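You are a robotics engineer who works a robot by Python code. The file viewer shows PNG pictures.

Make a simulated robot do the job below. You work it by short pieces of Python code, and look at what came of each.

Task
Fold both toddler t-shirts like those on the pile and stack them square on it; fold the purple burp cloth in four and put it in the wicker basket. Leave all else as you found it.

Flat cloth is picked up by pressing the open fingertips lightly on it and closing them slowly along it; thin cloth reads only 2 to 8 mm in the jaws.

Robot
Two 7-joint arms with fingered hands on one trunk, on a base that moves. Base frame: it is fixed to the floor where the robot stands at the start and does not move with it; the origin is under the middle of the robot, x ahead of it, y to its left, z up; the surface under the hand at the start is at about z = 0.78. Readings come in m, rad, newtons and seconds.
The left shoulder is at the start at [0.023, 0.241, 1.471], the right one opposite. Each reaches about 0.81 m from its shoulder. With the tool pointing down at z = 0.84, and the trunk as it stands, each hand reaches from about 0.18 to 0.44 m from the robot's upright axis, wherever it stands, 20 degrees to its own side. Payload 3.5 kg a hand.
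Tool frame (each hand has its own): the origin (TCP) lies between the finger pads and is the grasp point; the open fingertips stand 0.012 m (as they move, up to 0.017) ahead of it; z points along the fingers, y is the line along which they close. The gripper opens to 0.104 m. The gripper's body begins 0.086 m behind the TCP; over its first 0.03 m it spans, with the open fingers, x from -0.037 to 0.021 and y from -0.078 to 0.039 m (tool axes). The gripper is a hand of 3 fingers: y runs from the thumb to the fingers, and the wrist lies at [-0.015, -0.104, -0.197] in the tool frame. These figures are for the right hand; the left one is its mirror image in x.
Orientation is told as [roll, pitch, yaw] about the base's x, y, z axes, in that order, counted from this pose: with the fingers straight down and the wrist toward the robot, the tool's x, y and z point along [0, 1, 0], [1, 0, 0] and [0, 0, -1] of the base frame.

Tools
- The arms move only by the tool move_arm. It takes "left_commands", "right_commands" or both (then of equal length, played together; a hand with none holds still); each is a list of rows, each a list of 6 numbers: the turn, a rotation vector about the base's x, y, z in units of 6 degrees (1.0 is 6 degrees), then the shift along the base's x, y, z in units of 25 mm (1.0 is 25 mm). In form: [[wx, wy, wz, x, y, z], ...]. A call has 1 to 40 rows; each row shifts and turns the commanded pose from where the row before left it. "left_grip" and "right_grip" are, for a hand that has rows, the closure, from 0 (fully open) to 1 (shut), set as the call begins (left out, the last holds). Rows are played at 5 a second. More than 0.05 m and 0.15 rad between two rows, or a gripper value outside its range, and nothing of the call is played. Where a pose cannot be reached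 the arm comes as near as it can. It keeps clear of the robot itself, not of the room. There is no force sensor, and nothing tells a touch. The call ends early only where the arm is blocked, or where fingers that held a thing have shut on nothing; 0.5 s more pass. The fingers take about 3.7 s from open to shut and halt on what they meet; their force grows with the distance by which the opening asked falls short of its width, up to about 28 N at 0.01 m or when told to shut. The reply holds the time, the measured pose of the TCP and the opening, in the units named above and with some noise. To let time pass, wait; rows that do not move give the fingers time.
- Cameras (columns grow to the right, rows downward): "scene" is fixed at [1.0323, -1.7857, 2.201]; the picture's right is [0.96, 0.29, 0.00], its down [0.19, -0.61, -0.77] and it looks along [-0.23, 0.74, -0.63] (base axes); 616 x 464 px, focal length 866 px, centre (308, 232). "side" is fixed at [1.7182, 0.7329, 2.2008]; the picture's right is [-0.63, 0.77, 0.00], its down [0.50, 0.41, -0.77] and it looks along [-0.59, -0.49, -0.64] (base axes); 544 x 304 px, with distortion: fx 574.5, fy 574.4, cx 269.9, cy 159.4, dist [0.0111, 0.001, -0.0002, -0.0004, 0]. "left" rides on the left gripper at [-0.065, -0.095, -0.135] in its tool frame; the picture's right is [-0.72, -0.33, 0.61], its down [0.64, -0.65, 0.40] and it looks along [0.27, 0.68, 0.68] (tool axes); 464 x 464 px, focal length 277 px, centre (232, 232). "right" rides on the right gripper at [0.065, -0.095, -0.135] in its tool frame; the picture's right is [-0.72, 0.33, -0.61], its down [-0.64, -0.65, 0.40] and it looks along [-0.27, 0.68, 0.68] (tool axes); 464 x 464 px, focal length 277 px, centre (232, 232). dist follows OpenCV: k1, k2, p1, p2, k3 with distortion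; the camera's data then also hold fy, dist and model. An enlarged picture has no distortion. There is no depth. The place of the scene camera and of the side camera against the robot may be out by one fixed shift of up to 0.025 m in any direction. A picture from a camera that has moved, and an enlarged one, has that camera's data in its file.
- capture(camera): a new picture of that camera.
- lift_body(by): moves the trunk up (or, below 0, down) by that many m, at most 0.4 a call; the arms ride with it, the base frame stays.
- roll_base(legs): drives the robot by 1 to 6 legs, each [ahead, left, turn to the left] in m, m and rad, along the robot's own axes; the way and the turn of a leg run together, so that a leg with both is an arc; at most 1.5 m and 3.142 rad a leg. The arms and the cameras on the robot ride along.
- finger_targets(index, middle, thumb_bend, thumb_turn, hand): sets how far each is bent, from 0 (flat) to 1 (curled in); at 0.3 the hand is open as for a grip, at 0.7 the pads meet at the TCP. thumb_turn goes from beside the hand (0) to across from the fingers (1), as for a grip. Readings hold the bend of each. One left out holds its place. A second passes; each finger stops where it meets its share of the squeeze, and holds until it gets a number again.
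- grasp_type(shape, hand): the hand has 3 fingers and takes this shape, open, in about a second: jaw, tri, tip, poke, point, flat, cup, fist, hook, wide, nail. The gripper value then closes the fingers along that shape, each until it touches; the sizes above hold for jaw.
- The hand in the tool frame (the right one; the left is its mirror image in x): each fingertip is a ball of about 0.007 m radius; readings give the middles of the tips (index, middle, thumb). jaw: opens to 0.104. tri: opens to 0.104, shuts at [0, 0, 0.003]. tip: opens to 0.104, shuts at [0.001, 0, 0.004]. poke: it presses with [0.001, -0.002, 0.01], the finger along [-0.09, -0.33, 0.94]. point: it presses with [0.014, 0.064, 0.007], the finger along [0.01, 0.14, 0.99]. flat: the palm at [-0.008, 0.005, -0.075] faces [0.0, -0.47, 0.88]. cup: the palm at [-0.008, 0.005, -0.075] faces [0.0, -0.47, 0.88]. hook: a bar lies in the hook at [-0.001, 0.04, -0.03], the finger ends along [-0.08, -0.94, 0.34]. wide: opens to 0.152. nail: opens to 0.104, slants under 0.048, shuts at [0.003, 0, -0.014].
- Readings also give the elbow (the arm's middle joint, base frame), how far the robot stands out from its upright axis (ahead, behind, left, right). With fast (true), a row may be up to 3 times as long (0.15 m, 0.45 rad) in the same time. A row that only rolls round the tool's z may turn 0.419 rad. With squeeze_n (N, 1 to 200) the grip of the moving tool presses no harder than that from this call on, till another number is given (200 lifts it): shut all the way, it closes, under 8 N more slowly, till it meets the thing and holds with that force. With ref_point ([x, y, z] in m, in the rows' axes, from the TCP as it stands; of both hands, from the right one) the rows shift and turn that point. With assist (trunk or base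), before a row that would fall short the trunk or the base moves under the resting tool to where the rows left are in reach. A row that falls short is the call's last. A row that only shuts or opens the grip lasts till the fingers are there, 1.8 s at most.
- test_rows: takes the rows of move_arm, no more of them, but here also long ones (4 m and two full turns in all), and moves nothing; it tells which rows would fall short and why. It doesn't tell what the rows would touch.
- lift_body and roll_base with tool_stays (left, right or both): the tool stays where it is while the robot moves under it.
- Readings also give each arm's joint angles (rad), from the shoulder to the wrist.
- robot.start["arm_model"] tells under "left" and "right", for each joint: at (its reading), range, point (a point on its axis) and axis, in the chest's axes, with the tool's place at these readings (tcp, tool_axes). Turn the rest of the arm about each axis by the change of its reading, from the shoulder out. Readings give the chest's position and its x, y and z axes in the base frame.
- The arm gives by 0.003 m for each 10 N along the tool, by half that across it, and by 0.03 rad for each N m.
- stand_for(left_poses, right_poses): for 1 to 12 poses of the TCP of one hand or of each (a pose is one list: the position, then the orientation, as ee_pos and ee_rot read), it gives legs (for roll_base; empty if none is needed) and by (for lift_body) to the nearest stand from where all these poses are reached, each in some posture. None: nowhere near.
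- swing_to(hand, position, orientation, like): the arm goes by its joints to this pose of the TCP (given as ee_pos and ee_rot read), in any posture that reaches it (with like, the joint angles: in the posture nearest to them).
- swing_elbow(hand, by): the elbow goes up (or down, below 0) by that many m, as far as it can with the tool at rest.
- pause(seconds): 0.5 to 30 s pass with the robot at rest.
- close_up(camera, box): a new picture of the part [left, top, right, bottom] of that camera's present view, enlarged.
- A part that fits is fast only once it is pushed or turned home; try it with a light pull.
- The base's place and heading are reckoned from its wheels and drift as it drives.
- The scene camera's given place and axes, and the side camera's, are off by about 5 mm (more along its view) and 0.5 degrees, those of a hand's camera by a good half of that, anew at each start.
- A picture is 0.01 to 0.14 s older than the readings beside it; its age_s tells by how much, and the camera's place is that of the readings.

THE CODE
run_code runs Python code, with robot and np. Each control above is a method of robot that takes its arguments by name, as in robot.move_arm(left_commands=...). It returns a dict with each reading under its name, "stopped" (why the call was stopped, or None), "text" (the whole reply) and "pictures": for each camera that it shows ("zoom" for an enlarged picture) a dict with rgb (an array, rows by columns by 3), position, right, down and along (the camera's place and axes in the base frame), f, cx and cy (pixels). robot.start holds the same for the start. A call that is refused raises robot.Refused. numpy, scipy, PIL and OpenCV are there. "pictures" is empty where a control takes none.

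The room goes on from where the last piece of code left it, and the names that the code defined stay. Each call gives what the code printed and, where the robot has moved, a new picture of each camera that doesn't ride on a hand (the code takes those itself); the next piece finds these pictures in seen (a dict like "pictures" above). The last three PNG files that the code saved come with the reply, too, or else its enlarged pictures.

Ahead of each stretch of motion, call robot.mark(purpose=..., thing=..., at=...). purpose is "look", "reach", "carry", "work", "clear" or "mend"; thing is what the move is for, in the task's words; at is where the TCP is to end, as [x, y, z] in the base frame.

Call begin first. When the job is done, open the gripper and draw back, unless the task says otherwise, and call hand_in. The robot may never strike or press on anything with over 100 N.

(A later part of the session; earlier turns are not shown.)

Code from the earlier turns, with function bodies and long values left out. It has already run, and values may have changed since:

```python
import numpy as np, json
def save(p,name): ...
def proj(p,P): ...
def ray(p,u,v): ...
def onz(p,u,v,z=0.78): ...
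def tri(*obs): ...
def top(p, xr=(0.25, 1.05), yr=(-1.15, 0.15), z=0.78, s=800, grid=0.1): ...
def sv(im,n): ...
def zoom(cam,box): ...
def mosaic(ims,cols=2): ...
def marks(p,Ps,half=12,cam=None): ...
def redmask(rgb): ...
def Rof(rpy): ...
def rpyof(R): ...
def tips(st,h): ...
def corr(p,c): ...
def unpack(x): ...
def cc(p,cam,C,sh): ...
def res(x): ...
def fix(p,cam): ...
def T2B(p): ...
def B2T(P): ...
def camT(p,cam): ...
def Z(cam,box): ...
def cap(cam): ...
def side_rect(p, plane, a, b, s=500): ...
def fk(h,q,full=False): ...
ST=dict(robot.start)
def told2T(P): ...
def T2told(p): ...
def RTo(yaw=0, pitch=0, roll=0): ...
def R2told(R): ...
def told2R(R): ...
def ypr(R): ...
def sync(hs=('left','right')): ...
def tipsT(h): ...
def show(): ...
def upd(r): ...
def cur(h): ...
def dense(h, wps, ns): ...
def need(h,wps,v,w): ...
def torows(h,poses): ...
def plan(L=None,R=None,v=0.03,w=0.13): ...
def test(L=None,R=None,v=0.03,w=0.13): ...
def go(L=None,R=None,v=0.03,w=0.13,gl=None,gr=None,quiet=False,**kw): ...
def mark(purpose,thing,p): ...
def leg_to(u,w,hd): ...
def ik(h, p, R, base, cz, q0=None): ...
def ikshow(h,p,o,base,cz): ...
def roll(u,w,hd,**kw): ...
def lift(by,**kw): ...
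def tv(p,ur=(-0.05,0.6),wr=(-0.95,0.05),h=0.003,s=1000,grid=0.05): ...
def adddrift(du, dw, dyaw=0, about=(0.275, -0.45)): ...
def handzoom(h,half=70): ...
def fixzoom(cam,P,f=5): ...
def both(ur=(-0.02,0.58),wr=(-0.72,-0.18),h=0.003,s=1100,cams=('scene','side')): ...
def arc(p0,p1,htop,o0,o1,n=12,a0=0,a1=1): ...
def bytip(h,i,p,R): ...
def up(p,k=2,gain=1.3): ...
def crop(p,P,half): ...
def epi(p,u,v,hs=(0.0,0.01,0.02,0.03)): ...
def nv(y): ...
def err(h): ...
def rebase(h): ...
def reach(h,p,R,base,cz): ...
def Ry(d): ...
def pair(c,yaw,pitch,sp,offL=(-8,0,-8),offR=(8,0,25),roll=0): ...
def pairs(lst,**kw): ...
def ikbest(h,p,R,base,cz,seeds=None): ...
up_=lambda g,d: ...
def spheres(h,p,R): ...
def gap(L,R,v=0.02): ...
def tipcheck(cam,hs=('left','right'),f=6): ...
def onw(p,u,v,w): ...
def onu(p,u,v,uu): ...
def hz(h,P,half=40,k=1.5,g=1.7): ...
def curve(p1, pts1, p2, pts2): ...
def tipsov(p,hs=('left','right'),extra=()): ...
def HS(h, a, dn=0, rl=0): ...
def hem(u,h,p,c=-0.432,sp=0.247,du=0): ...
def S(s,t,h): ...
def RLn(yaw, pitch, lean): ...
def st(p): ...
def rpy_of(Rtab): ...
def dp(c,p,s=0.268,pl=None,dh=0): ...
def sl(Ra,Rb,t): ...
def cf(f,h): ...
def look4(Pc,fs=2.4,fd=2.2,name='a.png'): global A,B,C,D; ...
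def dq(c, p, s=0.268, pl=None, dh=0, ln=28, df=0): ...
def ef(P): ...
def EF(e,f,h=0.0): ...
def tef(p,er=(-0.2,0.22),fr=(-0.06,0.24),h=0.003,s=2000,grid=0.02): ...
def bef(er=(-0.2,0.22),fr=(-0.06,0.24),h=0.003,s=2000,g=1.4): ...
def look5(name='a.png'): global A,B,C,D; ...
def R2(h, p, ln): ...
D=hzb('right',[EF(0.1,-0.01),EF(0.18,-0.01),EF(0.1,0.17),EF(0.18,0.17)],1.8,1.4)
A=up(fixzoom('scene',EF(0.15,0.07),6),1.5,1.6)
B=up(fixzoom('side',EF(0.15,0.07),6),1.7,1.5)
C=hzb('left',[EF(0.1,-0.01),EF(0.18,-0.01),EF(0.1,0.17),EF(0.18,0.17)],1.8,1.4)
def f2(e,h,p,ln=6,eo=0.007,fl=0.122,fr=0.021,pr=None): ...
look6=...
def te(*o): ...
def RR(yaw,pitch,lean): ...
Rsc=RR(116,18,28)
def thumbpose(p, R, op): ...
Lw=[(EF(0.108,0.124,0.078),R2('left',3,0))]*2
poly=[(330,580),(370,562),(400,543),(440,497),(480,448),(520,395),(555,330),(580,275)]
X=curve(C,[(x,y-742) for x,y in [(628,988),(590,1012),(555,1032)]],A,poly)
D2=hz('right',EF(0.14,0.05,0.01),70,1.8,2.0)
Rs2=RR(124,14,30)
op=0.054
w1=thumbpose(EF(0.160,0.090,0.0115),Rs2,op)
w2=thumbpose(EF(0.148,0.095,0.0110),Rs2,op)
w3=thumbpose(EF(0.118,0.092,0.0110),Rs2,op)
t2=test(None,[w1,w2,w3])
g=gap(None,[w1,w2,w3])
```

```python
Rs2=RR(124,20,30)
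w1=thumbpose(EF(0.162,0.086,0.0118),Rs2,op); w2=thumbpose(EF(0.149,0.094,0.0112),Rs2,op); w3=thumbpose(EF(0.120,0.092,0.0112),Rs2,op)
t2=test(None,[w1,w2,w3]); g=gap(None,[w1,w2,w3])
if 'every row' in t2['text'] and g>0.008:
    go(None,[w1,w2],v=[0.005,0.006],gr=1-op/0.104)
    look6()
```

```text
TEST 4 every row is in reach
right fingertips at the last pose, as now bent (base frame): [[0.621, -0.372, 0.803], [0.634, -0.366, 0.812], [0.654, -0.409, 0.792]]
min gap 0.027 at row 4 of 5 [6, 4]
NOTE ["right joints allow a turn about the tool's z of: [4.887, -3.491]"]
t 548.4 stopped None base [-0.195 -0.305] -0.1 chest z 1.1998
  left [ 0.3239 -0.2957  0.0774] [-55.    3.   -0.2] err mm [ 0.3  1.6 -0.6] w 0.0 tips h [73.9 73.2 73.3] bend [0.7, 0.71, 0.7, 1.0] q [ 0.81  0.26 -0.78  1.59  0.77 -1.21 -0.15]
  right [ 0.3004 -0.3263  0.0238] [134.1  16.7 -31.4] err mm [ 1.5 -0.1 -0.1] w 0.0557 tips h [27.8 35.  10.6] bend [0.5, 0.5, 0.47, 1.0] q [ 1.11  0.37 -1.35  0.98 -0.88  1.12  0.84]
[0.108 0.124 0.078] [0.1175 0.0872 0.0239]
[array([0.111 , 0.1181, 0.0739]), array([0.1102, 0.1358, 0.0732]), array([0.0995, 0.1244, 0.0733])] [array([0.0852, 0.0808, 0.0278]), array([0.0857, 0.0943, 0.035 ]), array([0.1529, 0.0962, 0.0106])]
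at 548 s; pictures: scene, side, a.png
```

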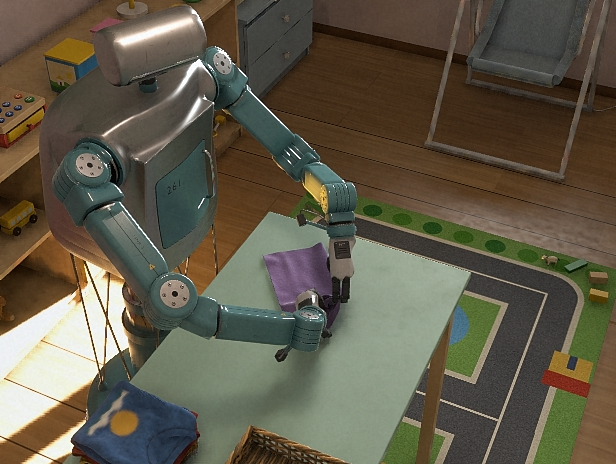

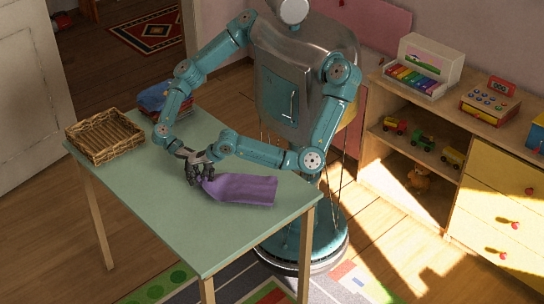

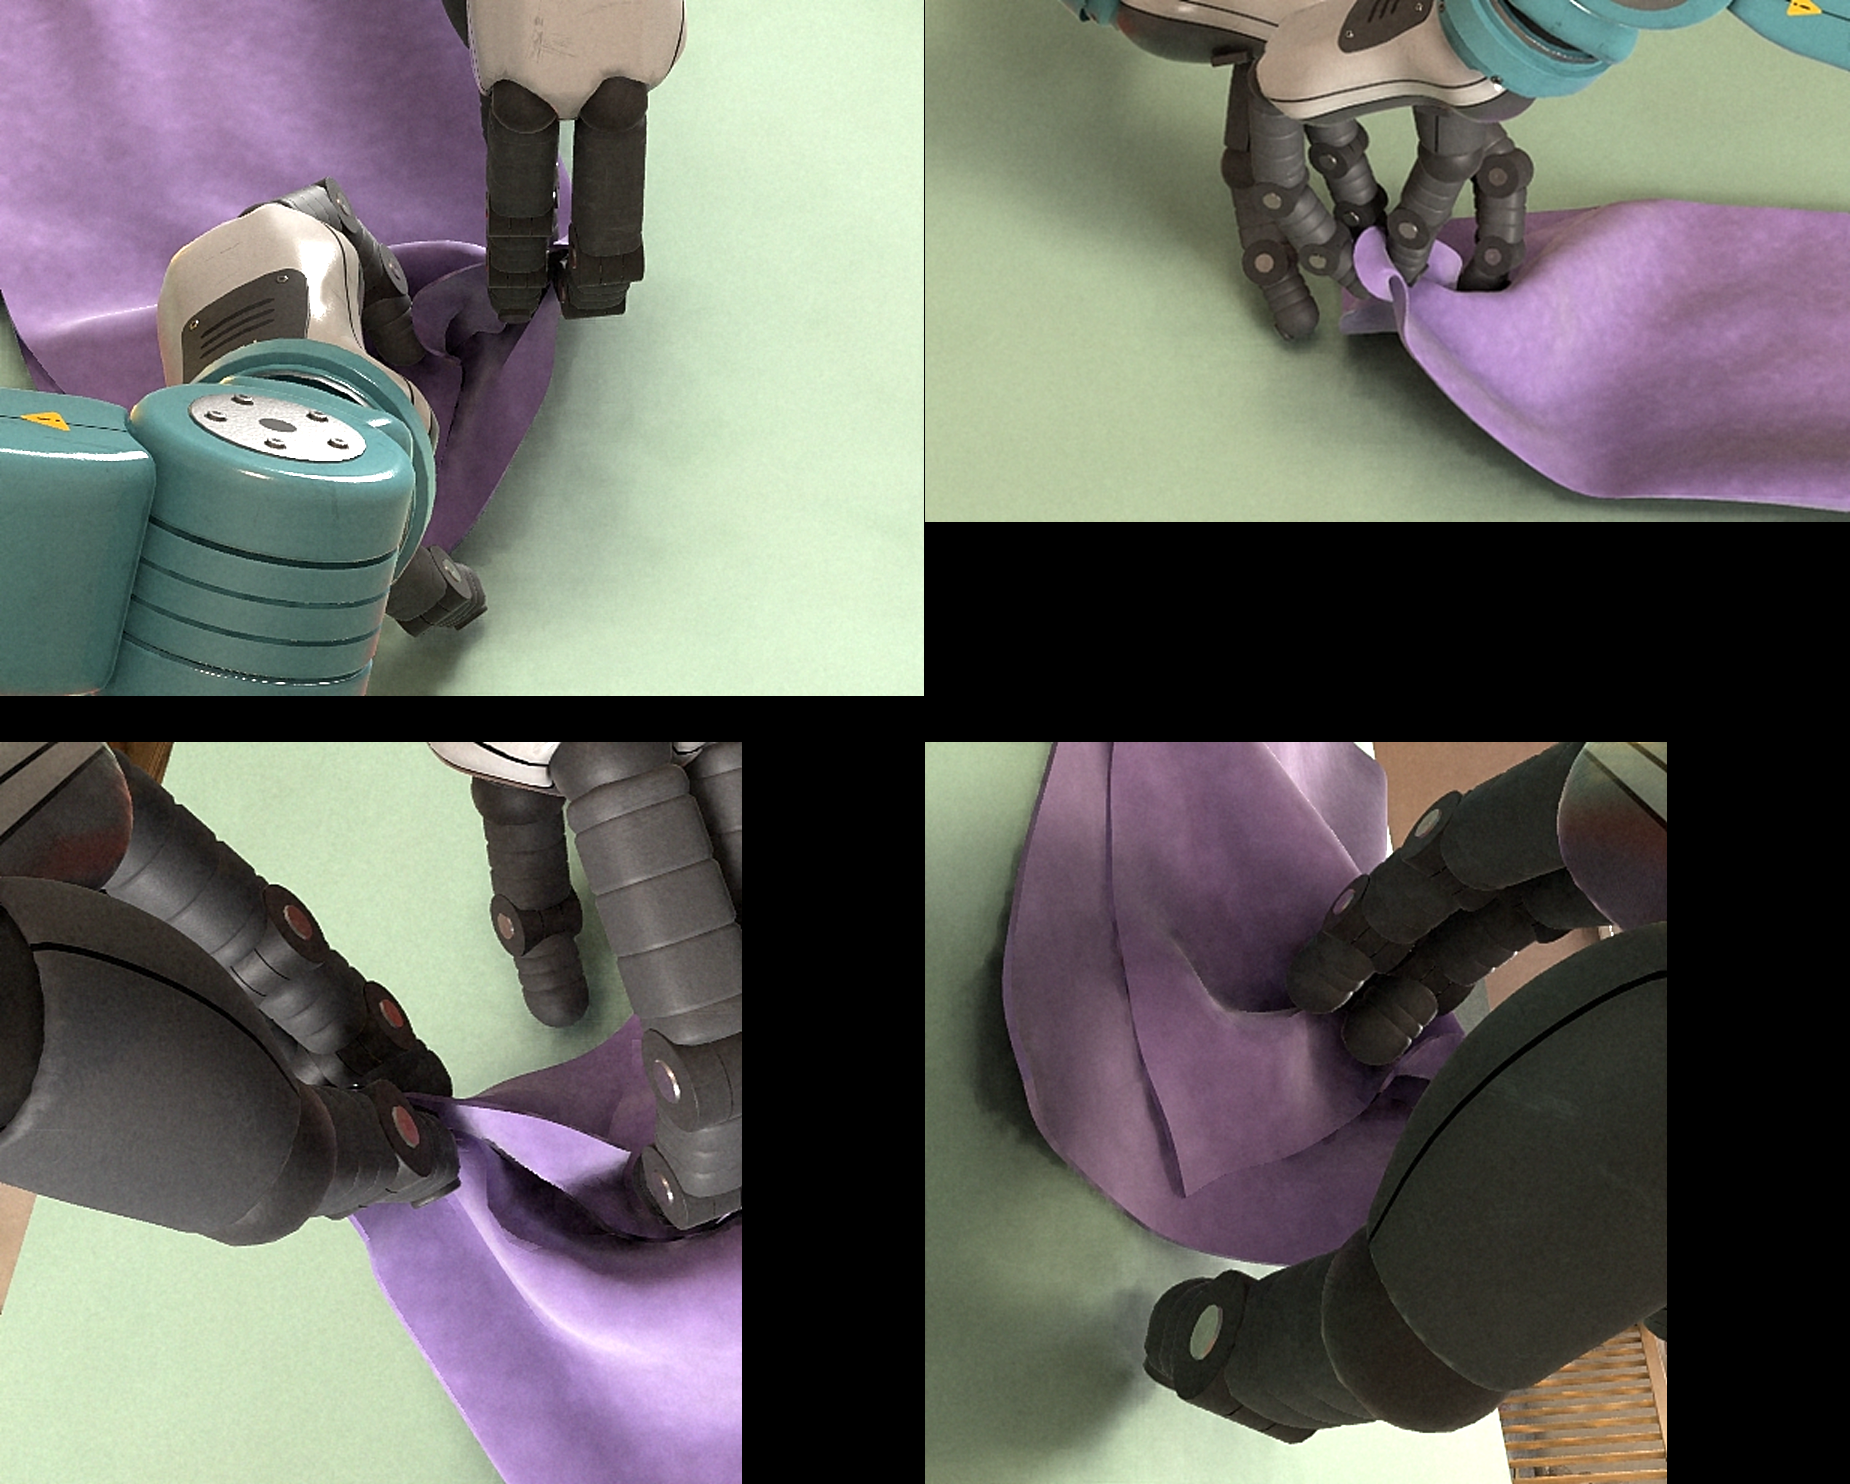

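```python
pL,RLc=cur('left'); pR,RRc=cur('right')
Rh=HS('right',100,30,0)
Rw=[(EF(0.135,0.066,0.03),RRc),(EF(0.17,0.035,0.06),sl(RRc,Rh,0.2)),(EF(0.19,0.02,0.085),sl(RRc,Rh,0.6)),(EF(0.18,0.02,0.09),Rh)]
Lw=[(pL,RLc),(EF(0.095,0.123,0.095),R2('left',5,0)),(EF(0.06,0.12,0.128),R2('left',8,0)),(EF(0.025,0.118,0.152),R2('left',10,0))]
t2=test(Lw,Rw); g=gap(Lw,Rw)
def look7(P,name='a.png',fs=4.5,fd=4):
    global A,B,C,D
    A=up(fixzoom('scene',P,fs),1.5,1.7); B=up(fixzoom('side',P,fd),1.7,1.5); C=hz('left',P,150,1.6,1.4); D=hz('right',P,150,1.6,1.6)
    sv(mosaic([A,B,C,D]),name); print(ef(cur('left')[0]),ef(cur('right')[0]),A['rgb'].shape,C['rgb'].shape)
if 'every row' in t2['text'] and g>0.008:
    mark('mend','purple burp cloth',Rw[-1][0])
    go(Lw,Rw,v=[0.008,0.015,0.015,0.015],w=0.13)
    look7(EF(0.04,0.07,0.06))
```

```text
TEST 21 every row is in reach
left fingertips at the last pose, as now bent (base frame): [[0.635, -0.326, 0.927], [0.649, -0.318, 0.927], [0.635, -0.313, 0.925]]
right fingertips at the last pose, as now bent (base frame): [[0.656, -0.495, 0.871], [0.655, -0.503, 0.856], [0.585, -0.501, 0.865]]
min gap 0.037 at row 0 of 22 [6, 5]
NOTE ["left joints allow a turn about the tool's z of: [3.316, -1.396]", "right joints allow a turn about the tool's z of: [0.698, -1.745]"]
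t 553.6 stopped None base [-0.195 -0.305] -0.3 chest z 1.1999
  left [ 0.2713 -0.2315  0.1512] [-54.9  10.   -0.3] err mm [ 0.3  1.3 -0.8] w 0.0 tips h [148.3 147.4 146.2] bend [0.7, 0.71, 0.7, 1.0] q [ 0.69  0.52 -0.61  2.05  0.91 -1.28 -0.06]
  right [ 0.2801 -0.4155  0.0881] [10.   0.3 60. ] err mm [ 0.5  0.5 -1.9] w 0.0532 tips h [90.7 77.3 85.6] bend [0.5, 0.5, 0.49, 1.0] q [ 1.09  0.96 -1.59  1.72 -0.22  0.16  2.5 ]
[0.025 0.118 0.152] [0.18 0.02 0.09] (696, 924, 3) (742, 742, 3)
at 555 s; pictures: scene, side, a.png
```

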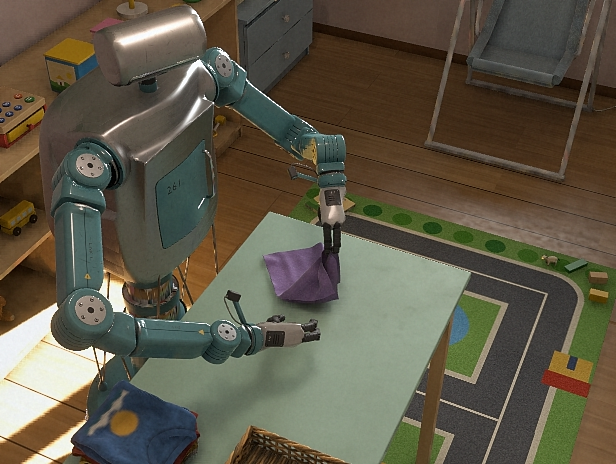

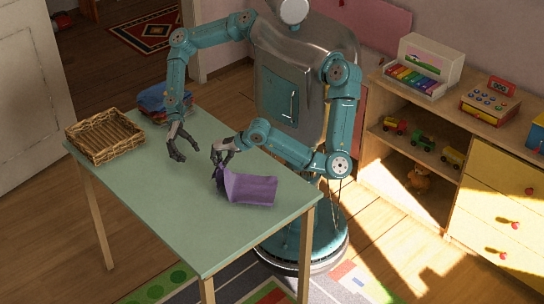

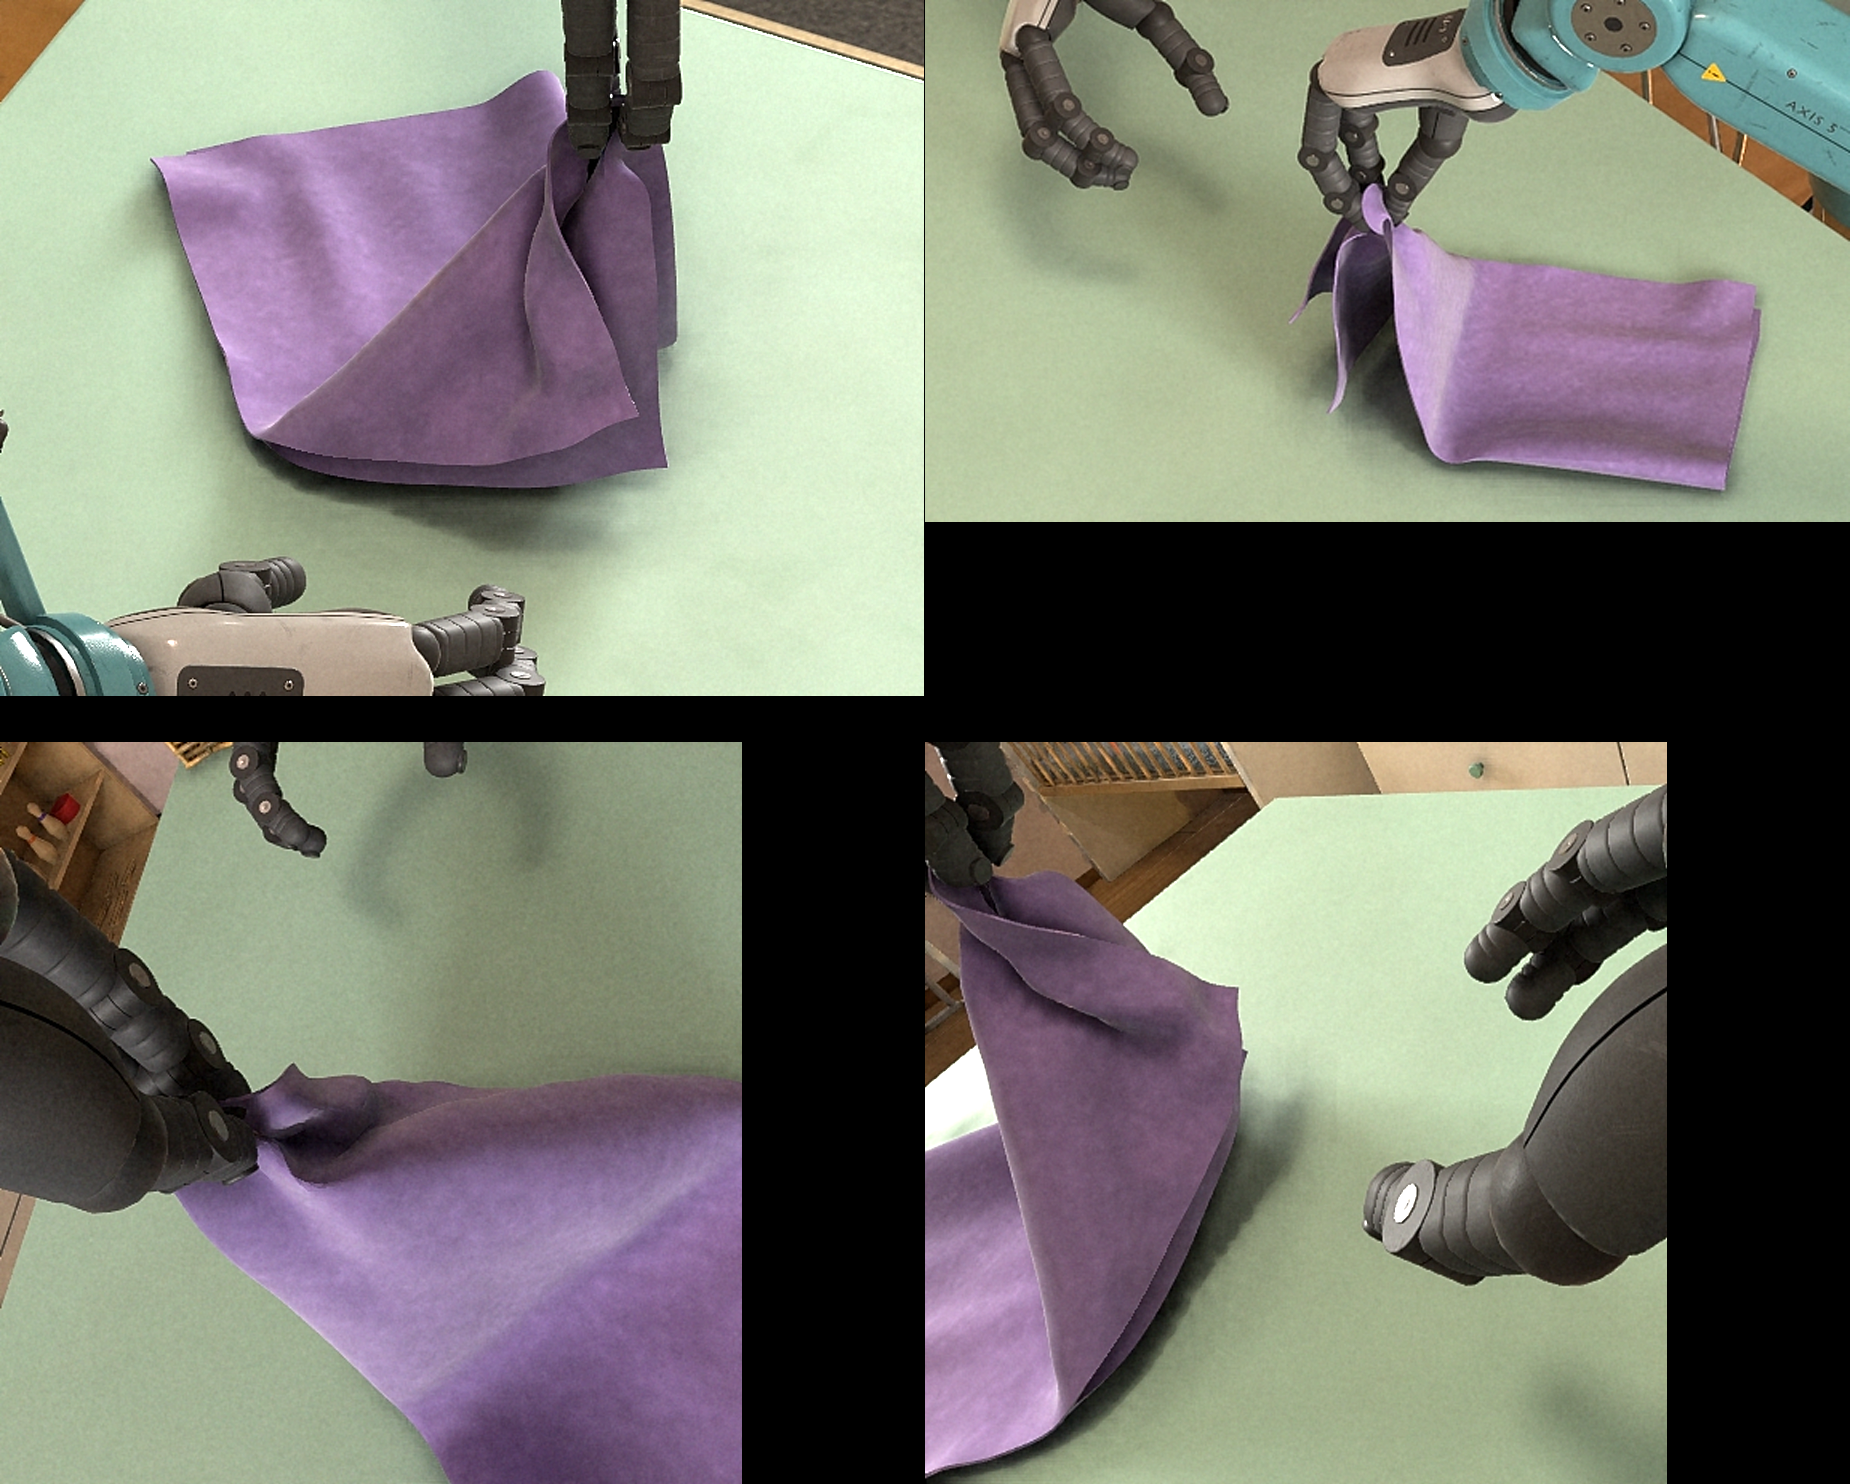

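```python
Tc=tri((A,637,415),(B,1290-925,322)); Lc=tri((A,667,467),(B,1331-925,413)); print(ef(Tc[0]),Tc[1],ef(Lc[0]),Lc[1])
pin=tipsT('left').mean(0); print(ef(pin),np.linalg.norm(Tc[0]-pin),np.linalg.norm(Lc[0]-pin))
print('foot open',ef(onz(A,258,437,0.005)),'foot fold',ef(onz(B,1450-925,462,0.005)))
print('left end',ef(onz(B,1725-925,489,0.005)),ef(onz(B,1760-925,310,0.003)),te((A,151,158),(B,1754-925,286)))
a1=up(fixzoom('scene',pin-[0,0,0.03],6),1.5,1.9); d1=hz('right',pin-[0,0,0.02],60,1.6,2.0); c1=hz('left',pin,80,1.6,1.5); b1=up(fixzoom('side',pin-[0,0,0.03],6),1.7,1.5)
sv(mosaic([a1,b1,c1,d1]),'a.png')
```

```text
[0.0787 0.123  0.0588] [np.float64(0.00018139583281131497), np.float64(0.00018139583281120636)] [0.0559 0.1385 0.0114] [np.float64(0.0011420583571112167), np.float64(0.0011420583571114008)]
[0.0246 0.1199 0.1473] 0.10375487723081758 0.14068945873628022
foot open [0.0117 0.0024 0.005 ] foot fold [-0.0131  0.1531  0.005 ]
left end [-0.1568  0.1421  0.005 ] [-0.1465  0.001   0.003 ] (array([-0.1403, -0.0143,  0.0064]), np.float64(0.0005))
at 555 s; pictures: a.png
```

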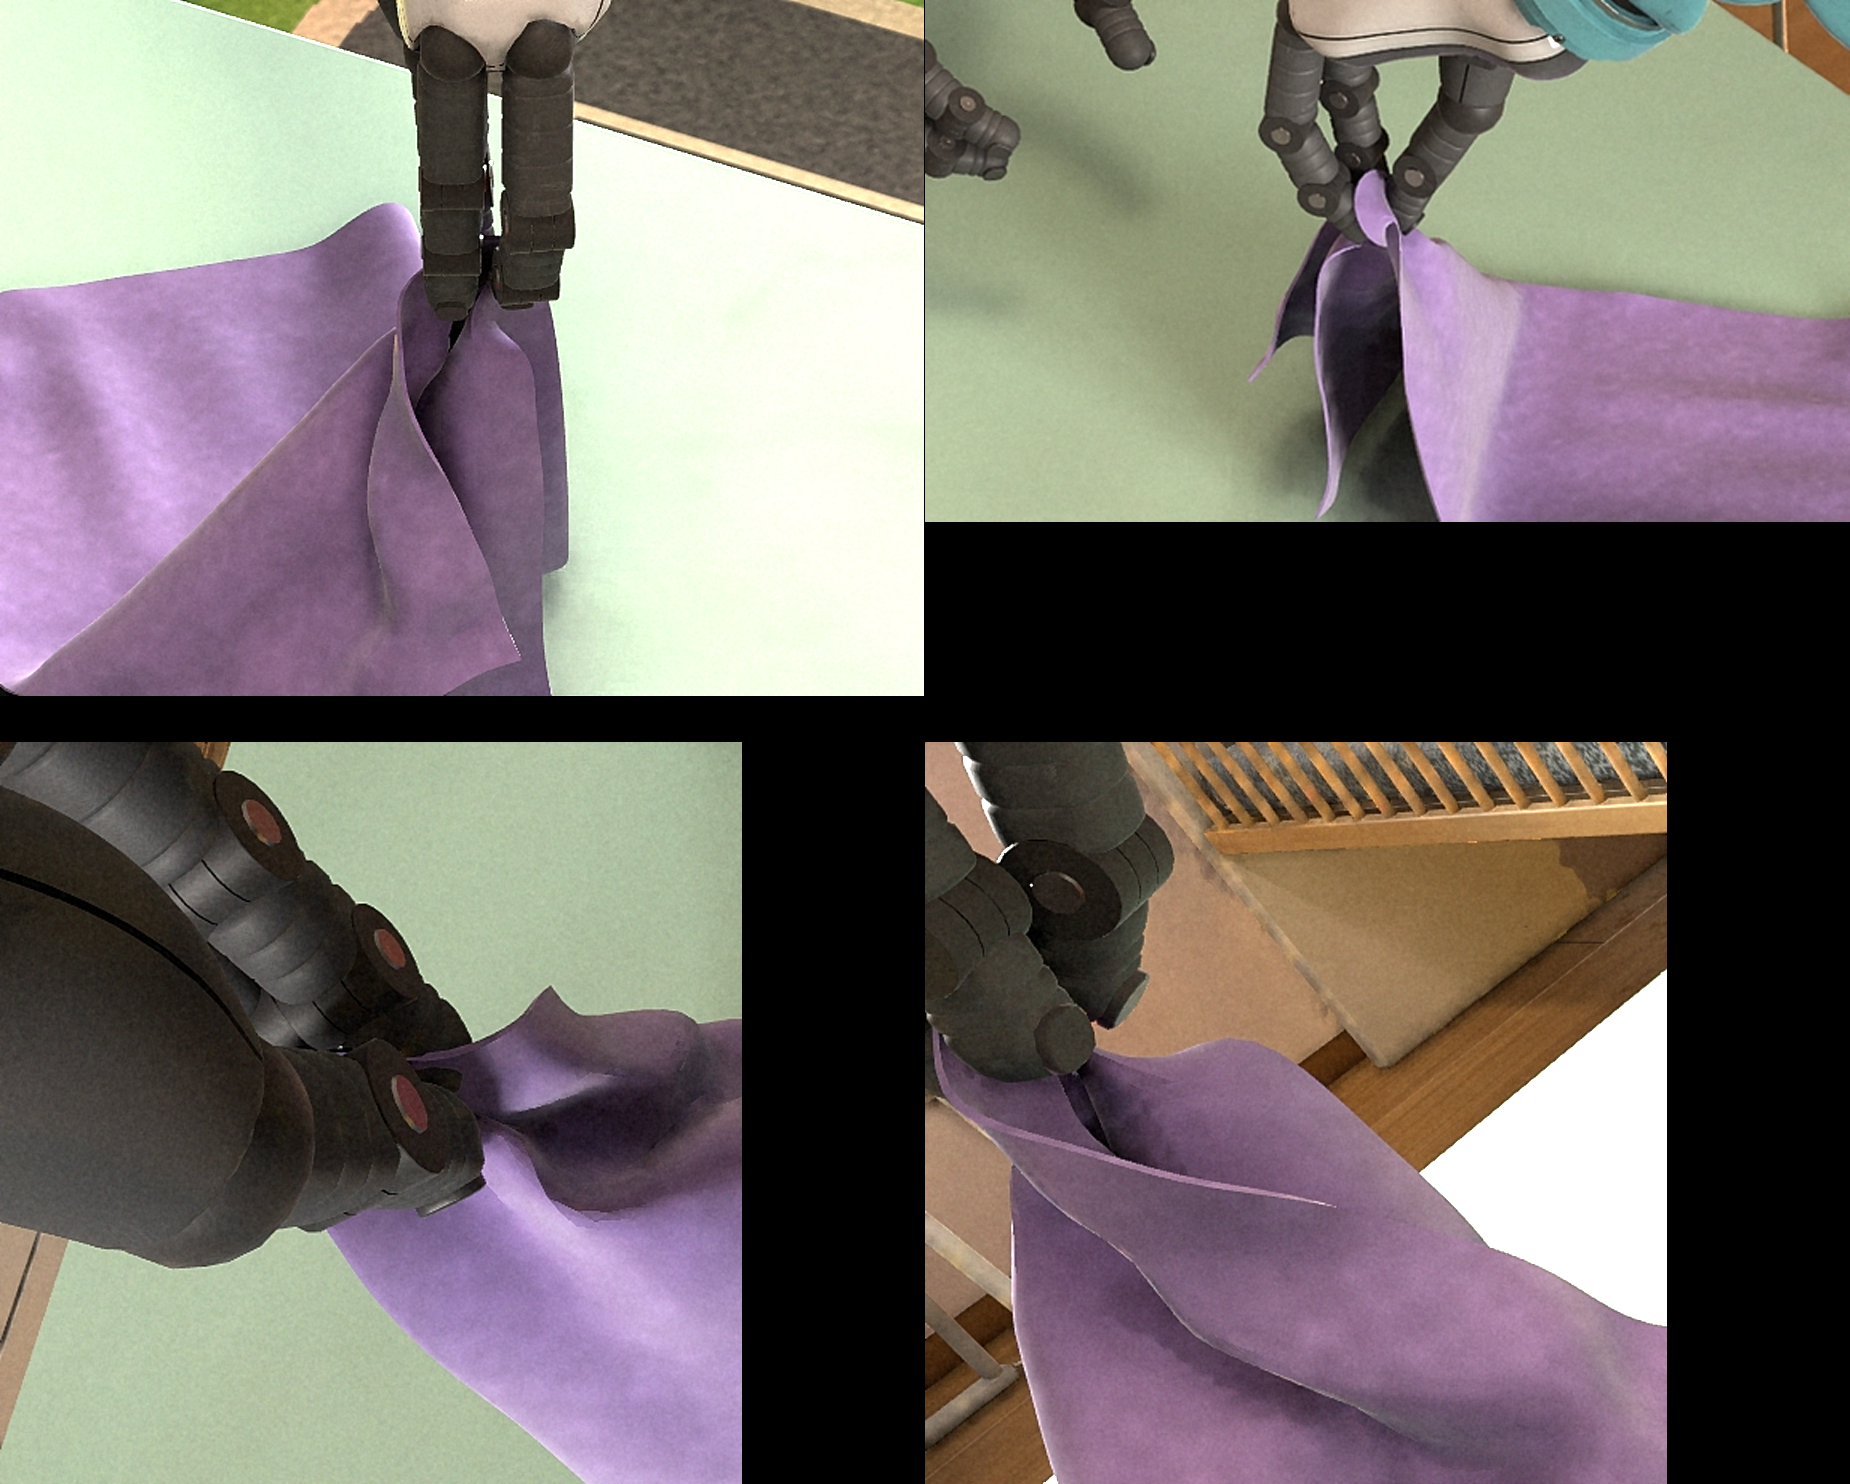

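```python
pL,RLc=cur('left'); pR,RRc=cur('right')
Rh=HS('right',122,25,-20)
Lw=[(EF(0.043,0.092,0.149),RTo(-85,8,0))]; Rw=[(EF(0.155,0.065,0.08),Rh)]
t2=test(Lw,Rw); g=gap(Lw,Rw)
if 'every row' in t2['text'] and g>0.008:
    mark('mend','purple burp cloth',EF(0.09,0.075,0.07))
    go(Lw,Rw,v=0.012,w=0.1,gr=0.62)
    look7(EF(0.07,0.08,0.07),fs=6,fd=6)
```

```text
TEST 5 every row is in reach
left fingertips at the last pose, as now bent (base frame): [[0.617, -0.351, 0.924], [0.634, -0.351, 0.924], [0.623, -0.34, 0.922]]
right fingertips at the last pose, as now bent (base frame): [[0.681, -0.445, 0.851], [0.678, -0.454, 0.836], [0.618, -0.466, 0.867]]
min gap 0.092 at row 4 of 5 [7, 7]
NOTE ["left joints allow a turn about the tool's z of: [2.618, -1.745]", "right joints allow a turn about the tool's z of: [0.349, -0.873]"]
t 556.5 stopped None base [-0.195 -0.305] -0.3 chest z 1.1994
  left [ 0.2597 -0.2605  0.148 ] [-85.1   7.7  -0.2] err mm [-0.3  2.  -1. ] w 0.0 tips h [144.9 144.1 143.3] bend [0.7, 0.71, 0.7, 1.0] q [ 0.87  0.44 -0.7   1.78  1.31 -1.38 -0.59]
  right [ 0.3028 -0.3692  0.0782] [ 23.1 -17.9  63.7] err mm [ 0.6  0.5 -1.8] w 0.04 tips h [72.3 58.6 85.6] bend [0.55, 0.55, 0.54, 1.0] q [ 1.47  0.62 -2.03  1.3  -0.11  0.55  2.82]
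[0.043 0.092 0.149] [0.155 0.065 0.08 ] (696, 924, 3) (742, 742, 3)
at 557 s; pictures: scene, side, a.png
```

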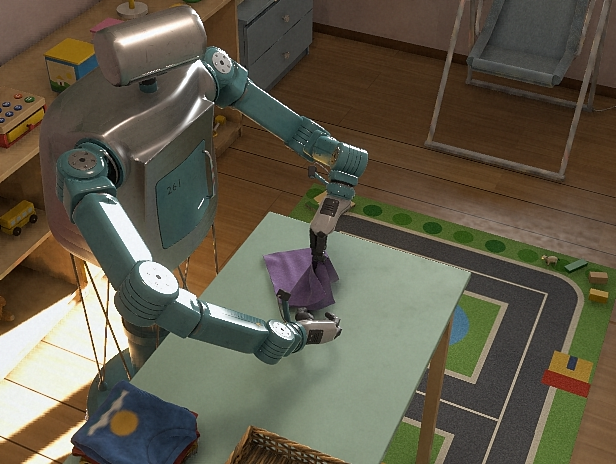

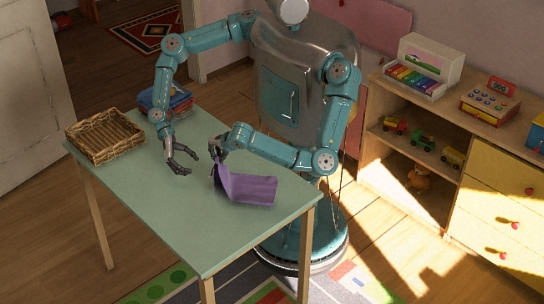

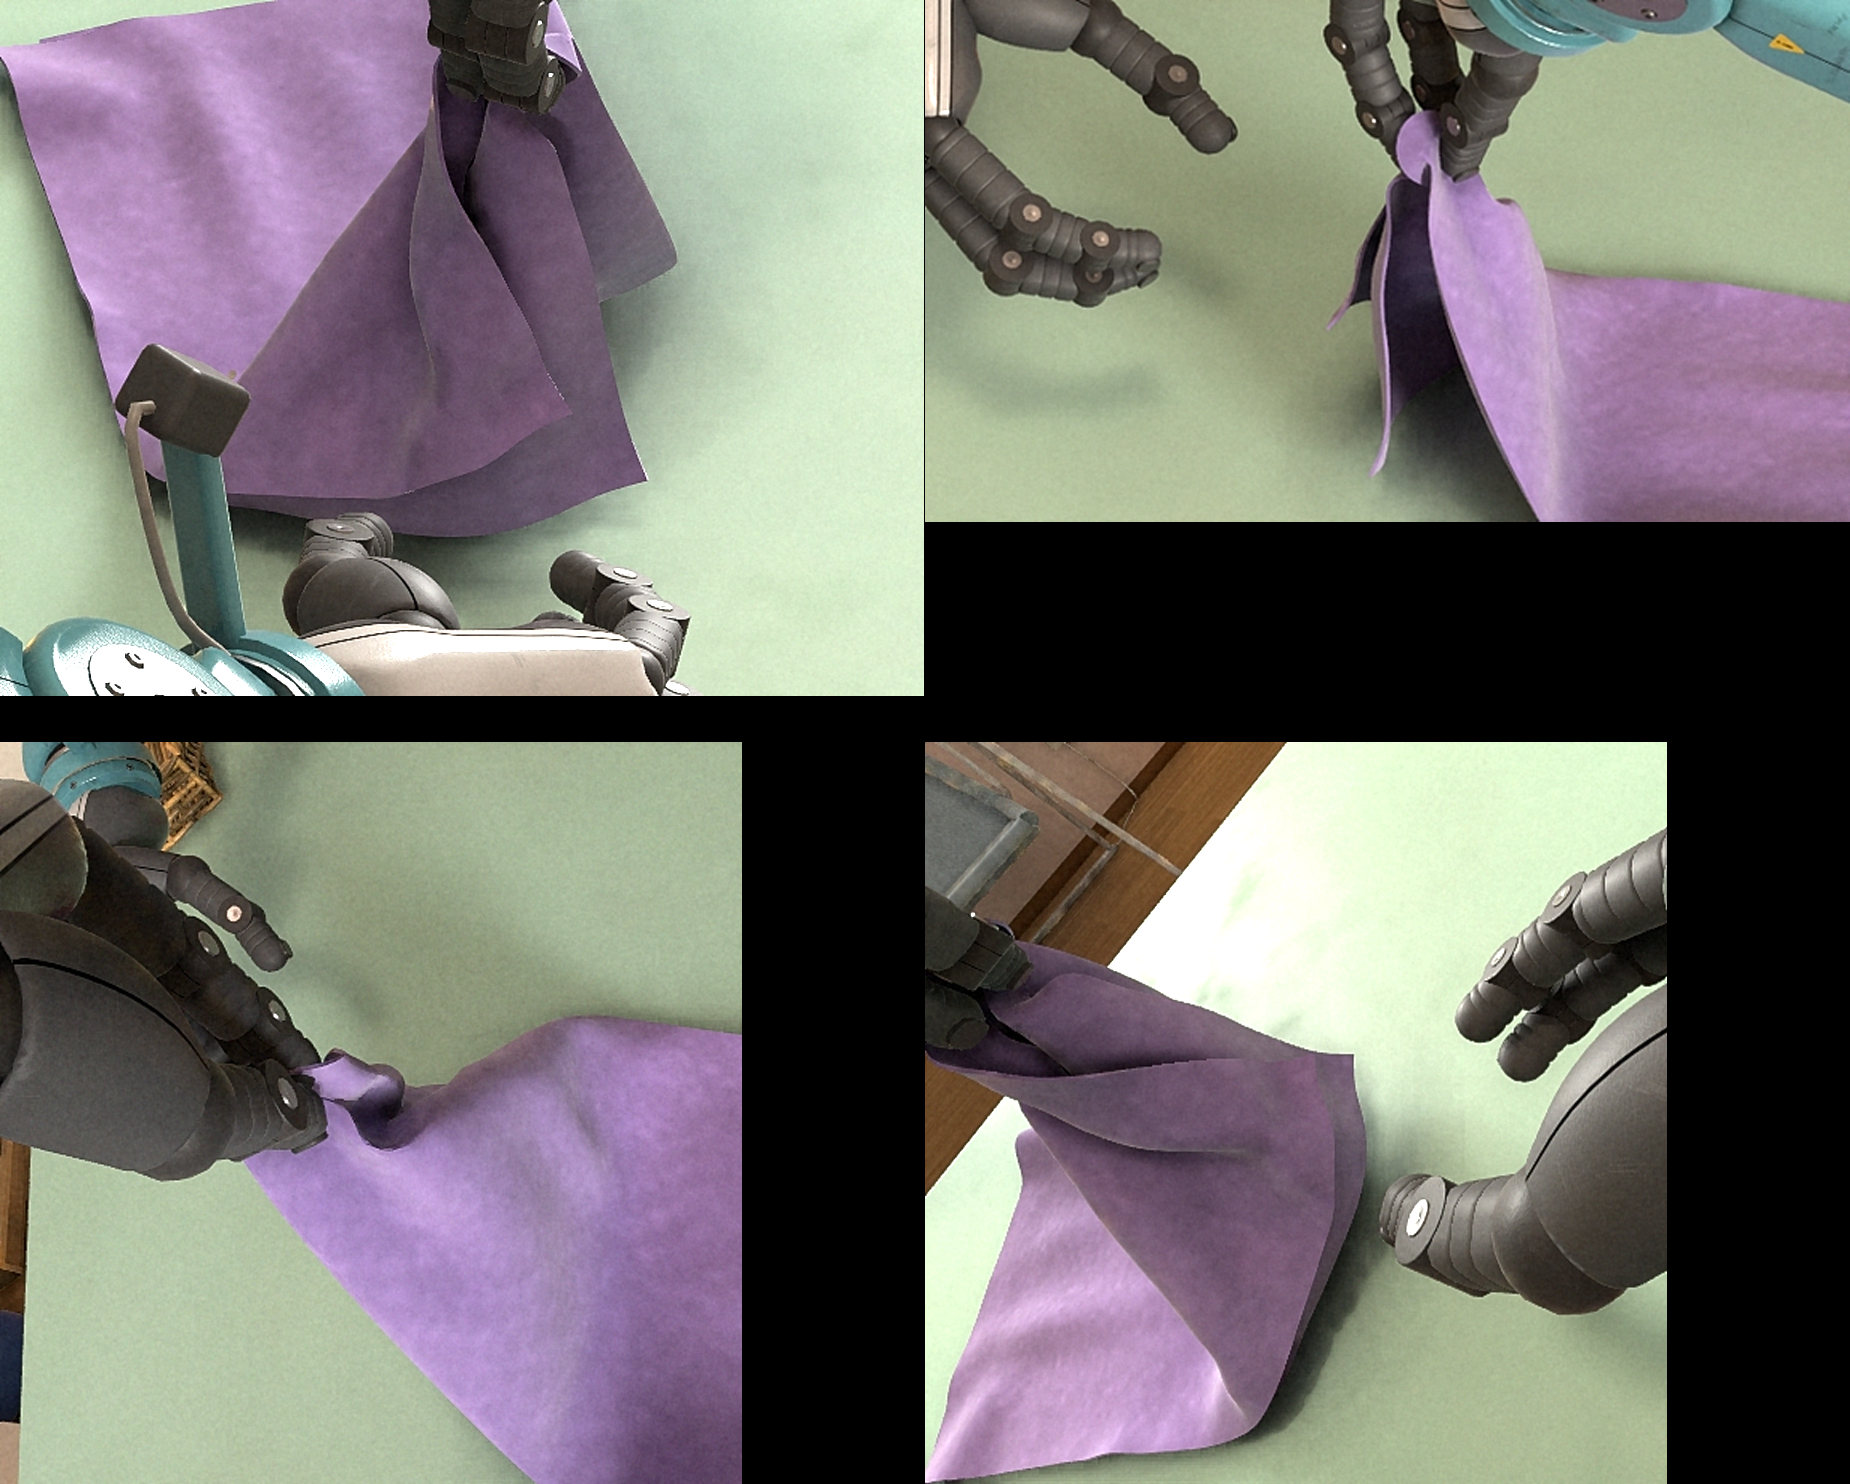

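```python
print('top',te((A,571,413),(B,1328-925,329)),te((D,1316-925,1053-742),(B,1328-925,329)))
print('low',te((A,647,481),(B,1371-925,476)),te((D,1353-925,1055-742),(B,1371-925,476)))
Bs=lambda L:[(x-925,y) for x,y in L]
print('top end edge'); X=curve(A,[(545,370),(520,320),(490,260),(465,215)],B,Bs([(1328,329),(1345,300),(1358,262),(1372,225),(1390,190)])); print([ef(x) for x in X])
print('top long edge'); X=curve(A,[(540,430),(505,452),(470,477),(410,493),(330,497)],D,[(x-925,y-742) for x,y in [(1316,1053),(1326,1090),(1334,1140),(1333,1200),(1315,1270),(1290,1350),(1262,1420)]]); print([ef(x) for x in X])
print('low end edge'); X=curve(A,[(632,430),(612,360),(598,300),(580,230),(560,160)],B,Bs([(1371,476),(1385,440),(1387,390),(1378,320),(1380,260),(1392,190)])); print([ef(x) for x in X])
print('low long edge'); X=curve(A,[(600,497),(540,522),(470,537),(400,528)],D,[(x-925,y-742) for x,y in [(1353,1055),(1362,1110),(1367,1160),(1355,1220),(1325,1290),(1290,1365)]]); print([ef(x) for x in X])
```

```text
top (array([0.086 , 0.1048, 0.0596]), np.float64(0.0002)) (array([0.0848, 0.1037, 0.06  ]), np.float64(0.0018))
low (array([0.067 , 0.1288, 0.0144]), np.float64(0.0009)) (array([0.0641, 0.1279, 0.0166]), np.float64(0.0025))
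top end edge
(545, 370) [ 0.2871 -0.2893  0.0707] 0.0001 44 160
(520, 320) [ 0.2798 -0.2892  0.0851] 0.0 87 160
(490, 260) [ 0.2708 -0.2883  0.1014] 0.0 137 160
(465, 215) [ 0.2648 -0.2863  0.1105] 0.0026 159 160
[array([0.0805, 0.0988, 0.0707]), array([0.0763, 0.0928, 0.0851]), array([0.0703, 0.086 , 0.1014]), array([0.0653, 0.0823, 0.1105])]
top long edge
(540, 430) [ 0.2841 -0.2846  0.0443] 0.0 35 240
(505, 452) [ 0.2749 -0.2857  0.0336] 0.0 64 240
(470, 477) [ 0.2606 -0.2755  0.0098] 0.0 95 240
(410, 493) [ 0.2456 -0.2803  0.0021] 0.0001 125 240
(330, 497) [ 0.2232 -0.282  -0.0073] 0.0 159 240
[array([0.0749, 0.099 , 0.0443]), array([0.0706, 0.0908, 0.0336]), array([0.054 , 0.085 , 0.0098]), array([0.0494, 0.07  , 0.0021]), array([ 0.0379,  0.0506, -0.0073])]
low end edge
(632, 430) [ 0.299  -0.2585  0.0278] 0.0 32 200
(612, 360) [ 0.2936 -0.2606  0.0523] 0.0001 83 200
(598, 300) [ 0.2913 -0.2657  0.0768] 0.0001 118 200
(580, 230) [ 0.2867 -0.2682  0.1013] 0.0001 161 200
(560, 160) [ 0.2807 -0.2683  0.123 ] 0.0 192 200
[array([0.0621, 0.1262, 0.0278]), array([0.0608, 0.1206, 0.0523]), array([0.0636, 0.1158, 0.0768]), array([0.063 , 0.1105, 0.1013]), array([0.0597, 0.1056, 0.123 ])]
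low long edge
(600, 497) [ 0.2851 -0.2453 -0.014 ] 0.0 32 200
(540, 522) [ 0.272  -0.2547 -0.0204] 0.0001 63 200
(470, 537) [ 0.2558 -0.2639 -0.0246] 0.0001 96 200
(400, 528) [ 0.2489 -0.2936  0.0024] 0.0 118 200
[array([ 0.0433,  0.1224, -0.014 ]), array([ 0.0435,  0.1062, -0.0204]), array([ 0.0417,  0.0877, -0.0246]), array([0.0622, 0.065 , 0.0024])]
at 557 s; pictures: none, as the robot has not moved
```

```python
Rg1=HS('right',134,20,0)
w1=bytip('right','fingers',EF(0.10,0.122,0.062),Rg1); w2=bytip('right','fingers',EF(0.0715,0.120,0.0615),Rg1); w3=(EF(0.075,0.081,0.064),Rg1)
print(ef(w2[0]),ef(w2[0]+Rg1@np.array(ST['right_fingertips'][2])),reach('right',*w2,(-0.195,-0.305,0),1.199))
t2=test(None,[w1,w2,w3]); g=gap(None,[w1,w2,w3])
if 'every row' in t2['text'] and g>0.008:
    go(None,[w1,w2],v=[0.015,0.008],w=0.1)
    look7(EF(0.08,0.09,0.07),fs=6,fd=6); print([ef(t) for t in tipsT('right')])
```

```text
[0.0788 0.094  0.0659] [0.0807 0.0665 0.0652] 0.5977333565857479
TEST 6 every row is in reach
right fingertips at the last pose, as now bent (base frame): [[0.648, -0.361, 0.846], [0.651, -0.365, 0.83], [0.606, -0.395, 0.84]]
min gap 0.057 at row 6 of 7 [7, 7]
NOTE ["right joints allow a turn about the tool's z of: [0.698, -0.175]"]
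t 559.2 stopped None base [-0.195 -0.305] -0.3 chest z 1.1994
  left [ 0.2601 -0.2604  0.1481] [-85.    7.8  -0.2] err mm [ 0.1  2.  -0.9] w 0.0 tips h [145.  144.2 143.4] bend [0.7, 0.71, 0.7, 1.0] q [ 0.87  0.44 -0.7   1.78  1.31 -1.38 -0.59]
  right [ 0.2832 -0.2903  0.0645] [43.9  0.1 70.1] err mm [ 1.   0.3 -1.4] w 0.0402 tips h [67.8 52.5 63.7] bend [0.55, 0.55, 0.54, 1.0] q [ 1.21  0.27 -1.79  0.76 -0.08  1.02  2.41]
[0.043 0.092 0.149] [0.0788 0.094  0.0659] (696, 924, 3) (742, 742, 3)
[array([0.0686, 0.1207, 0.0678]), array([0.0751, 0.1214, 0.0525]), array([0.081 , 0.0676, 0.0637])]
at 560 s; pictures: scene, side, a.png
```

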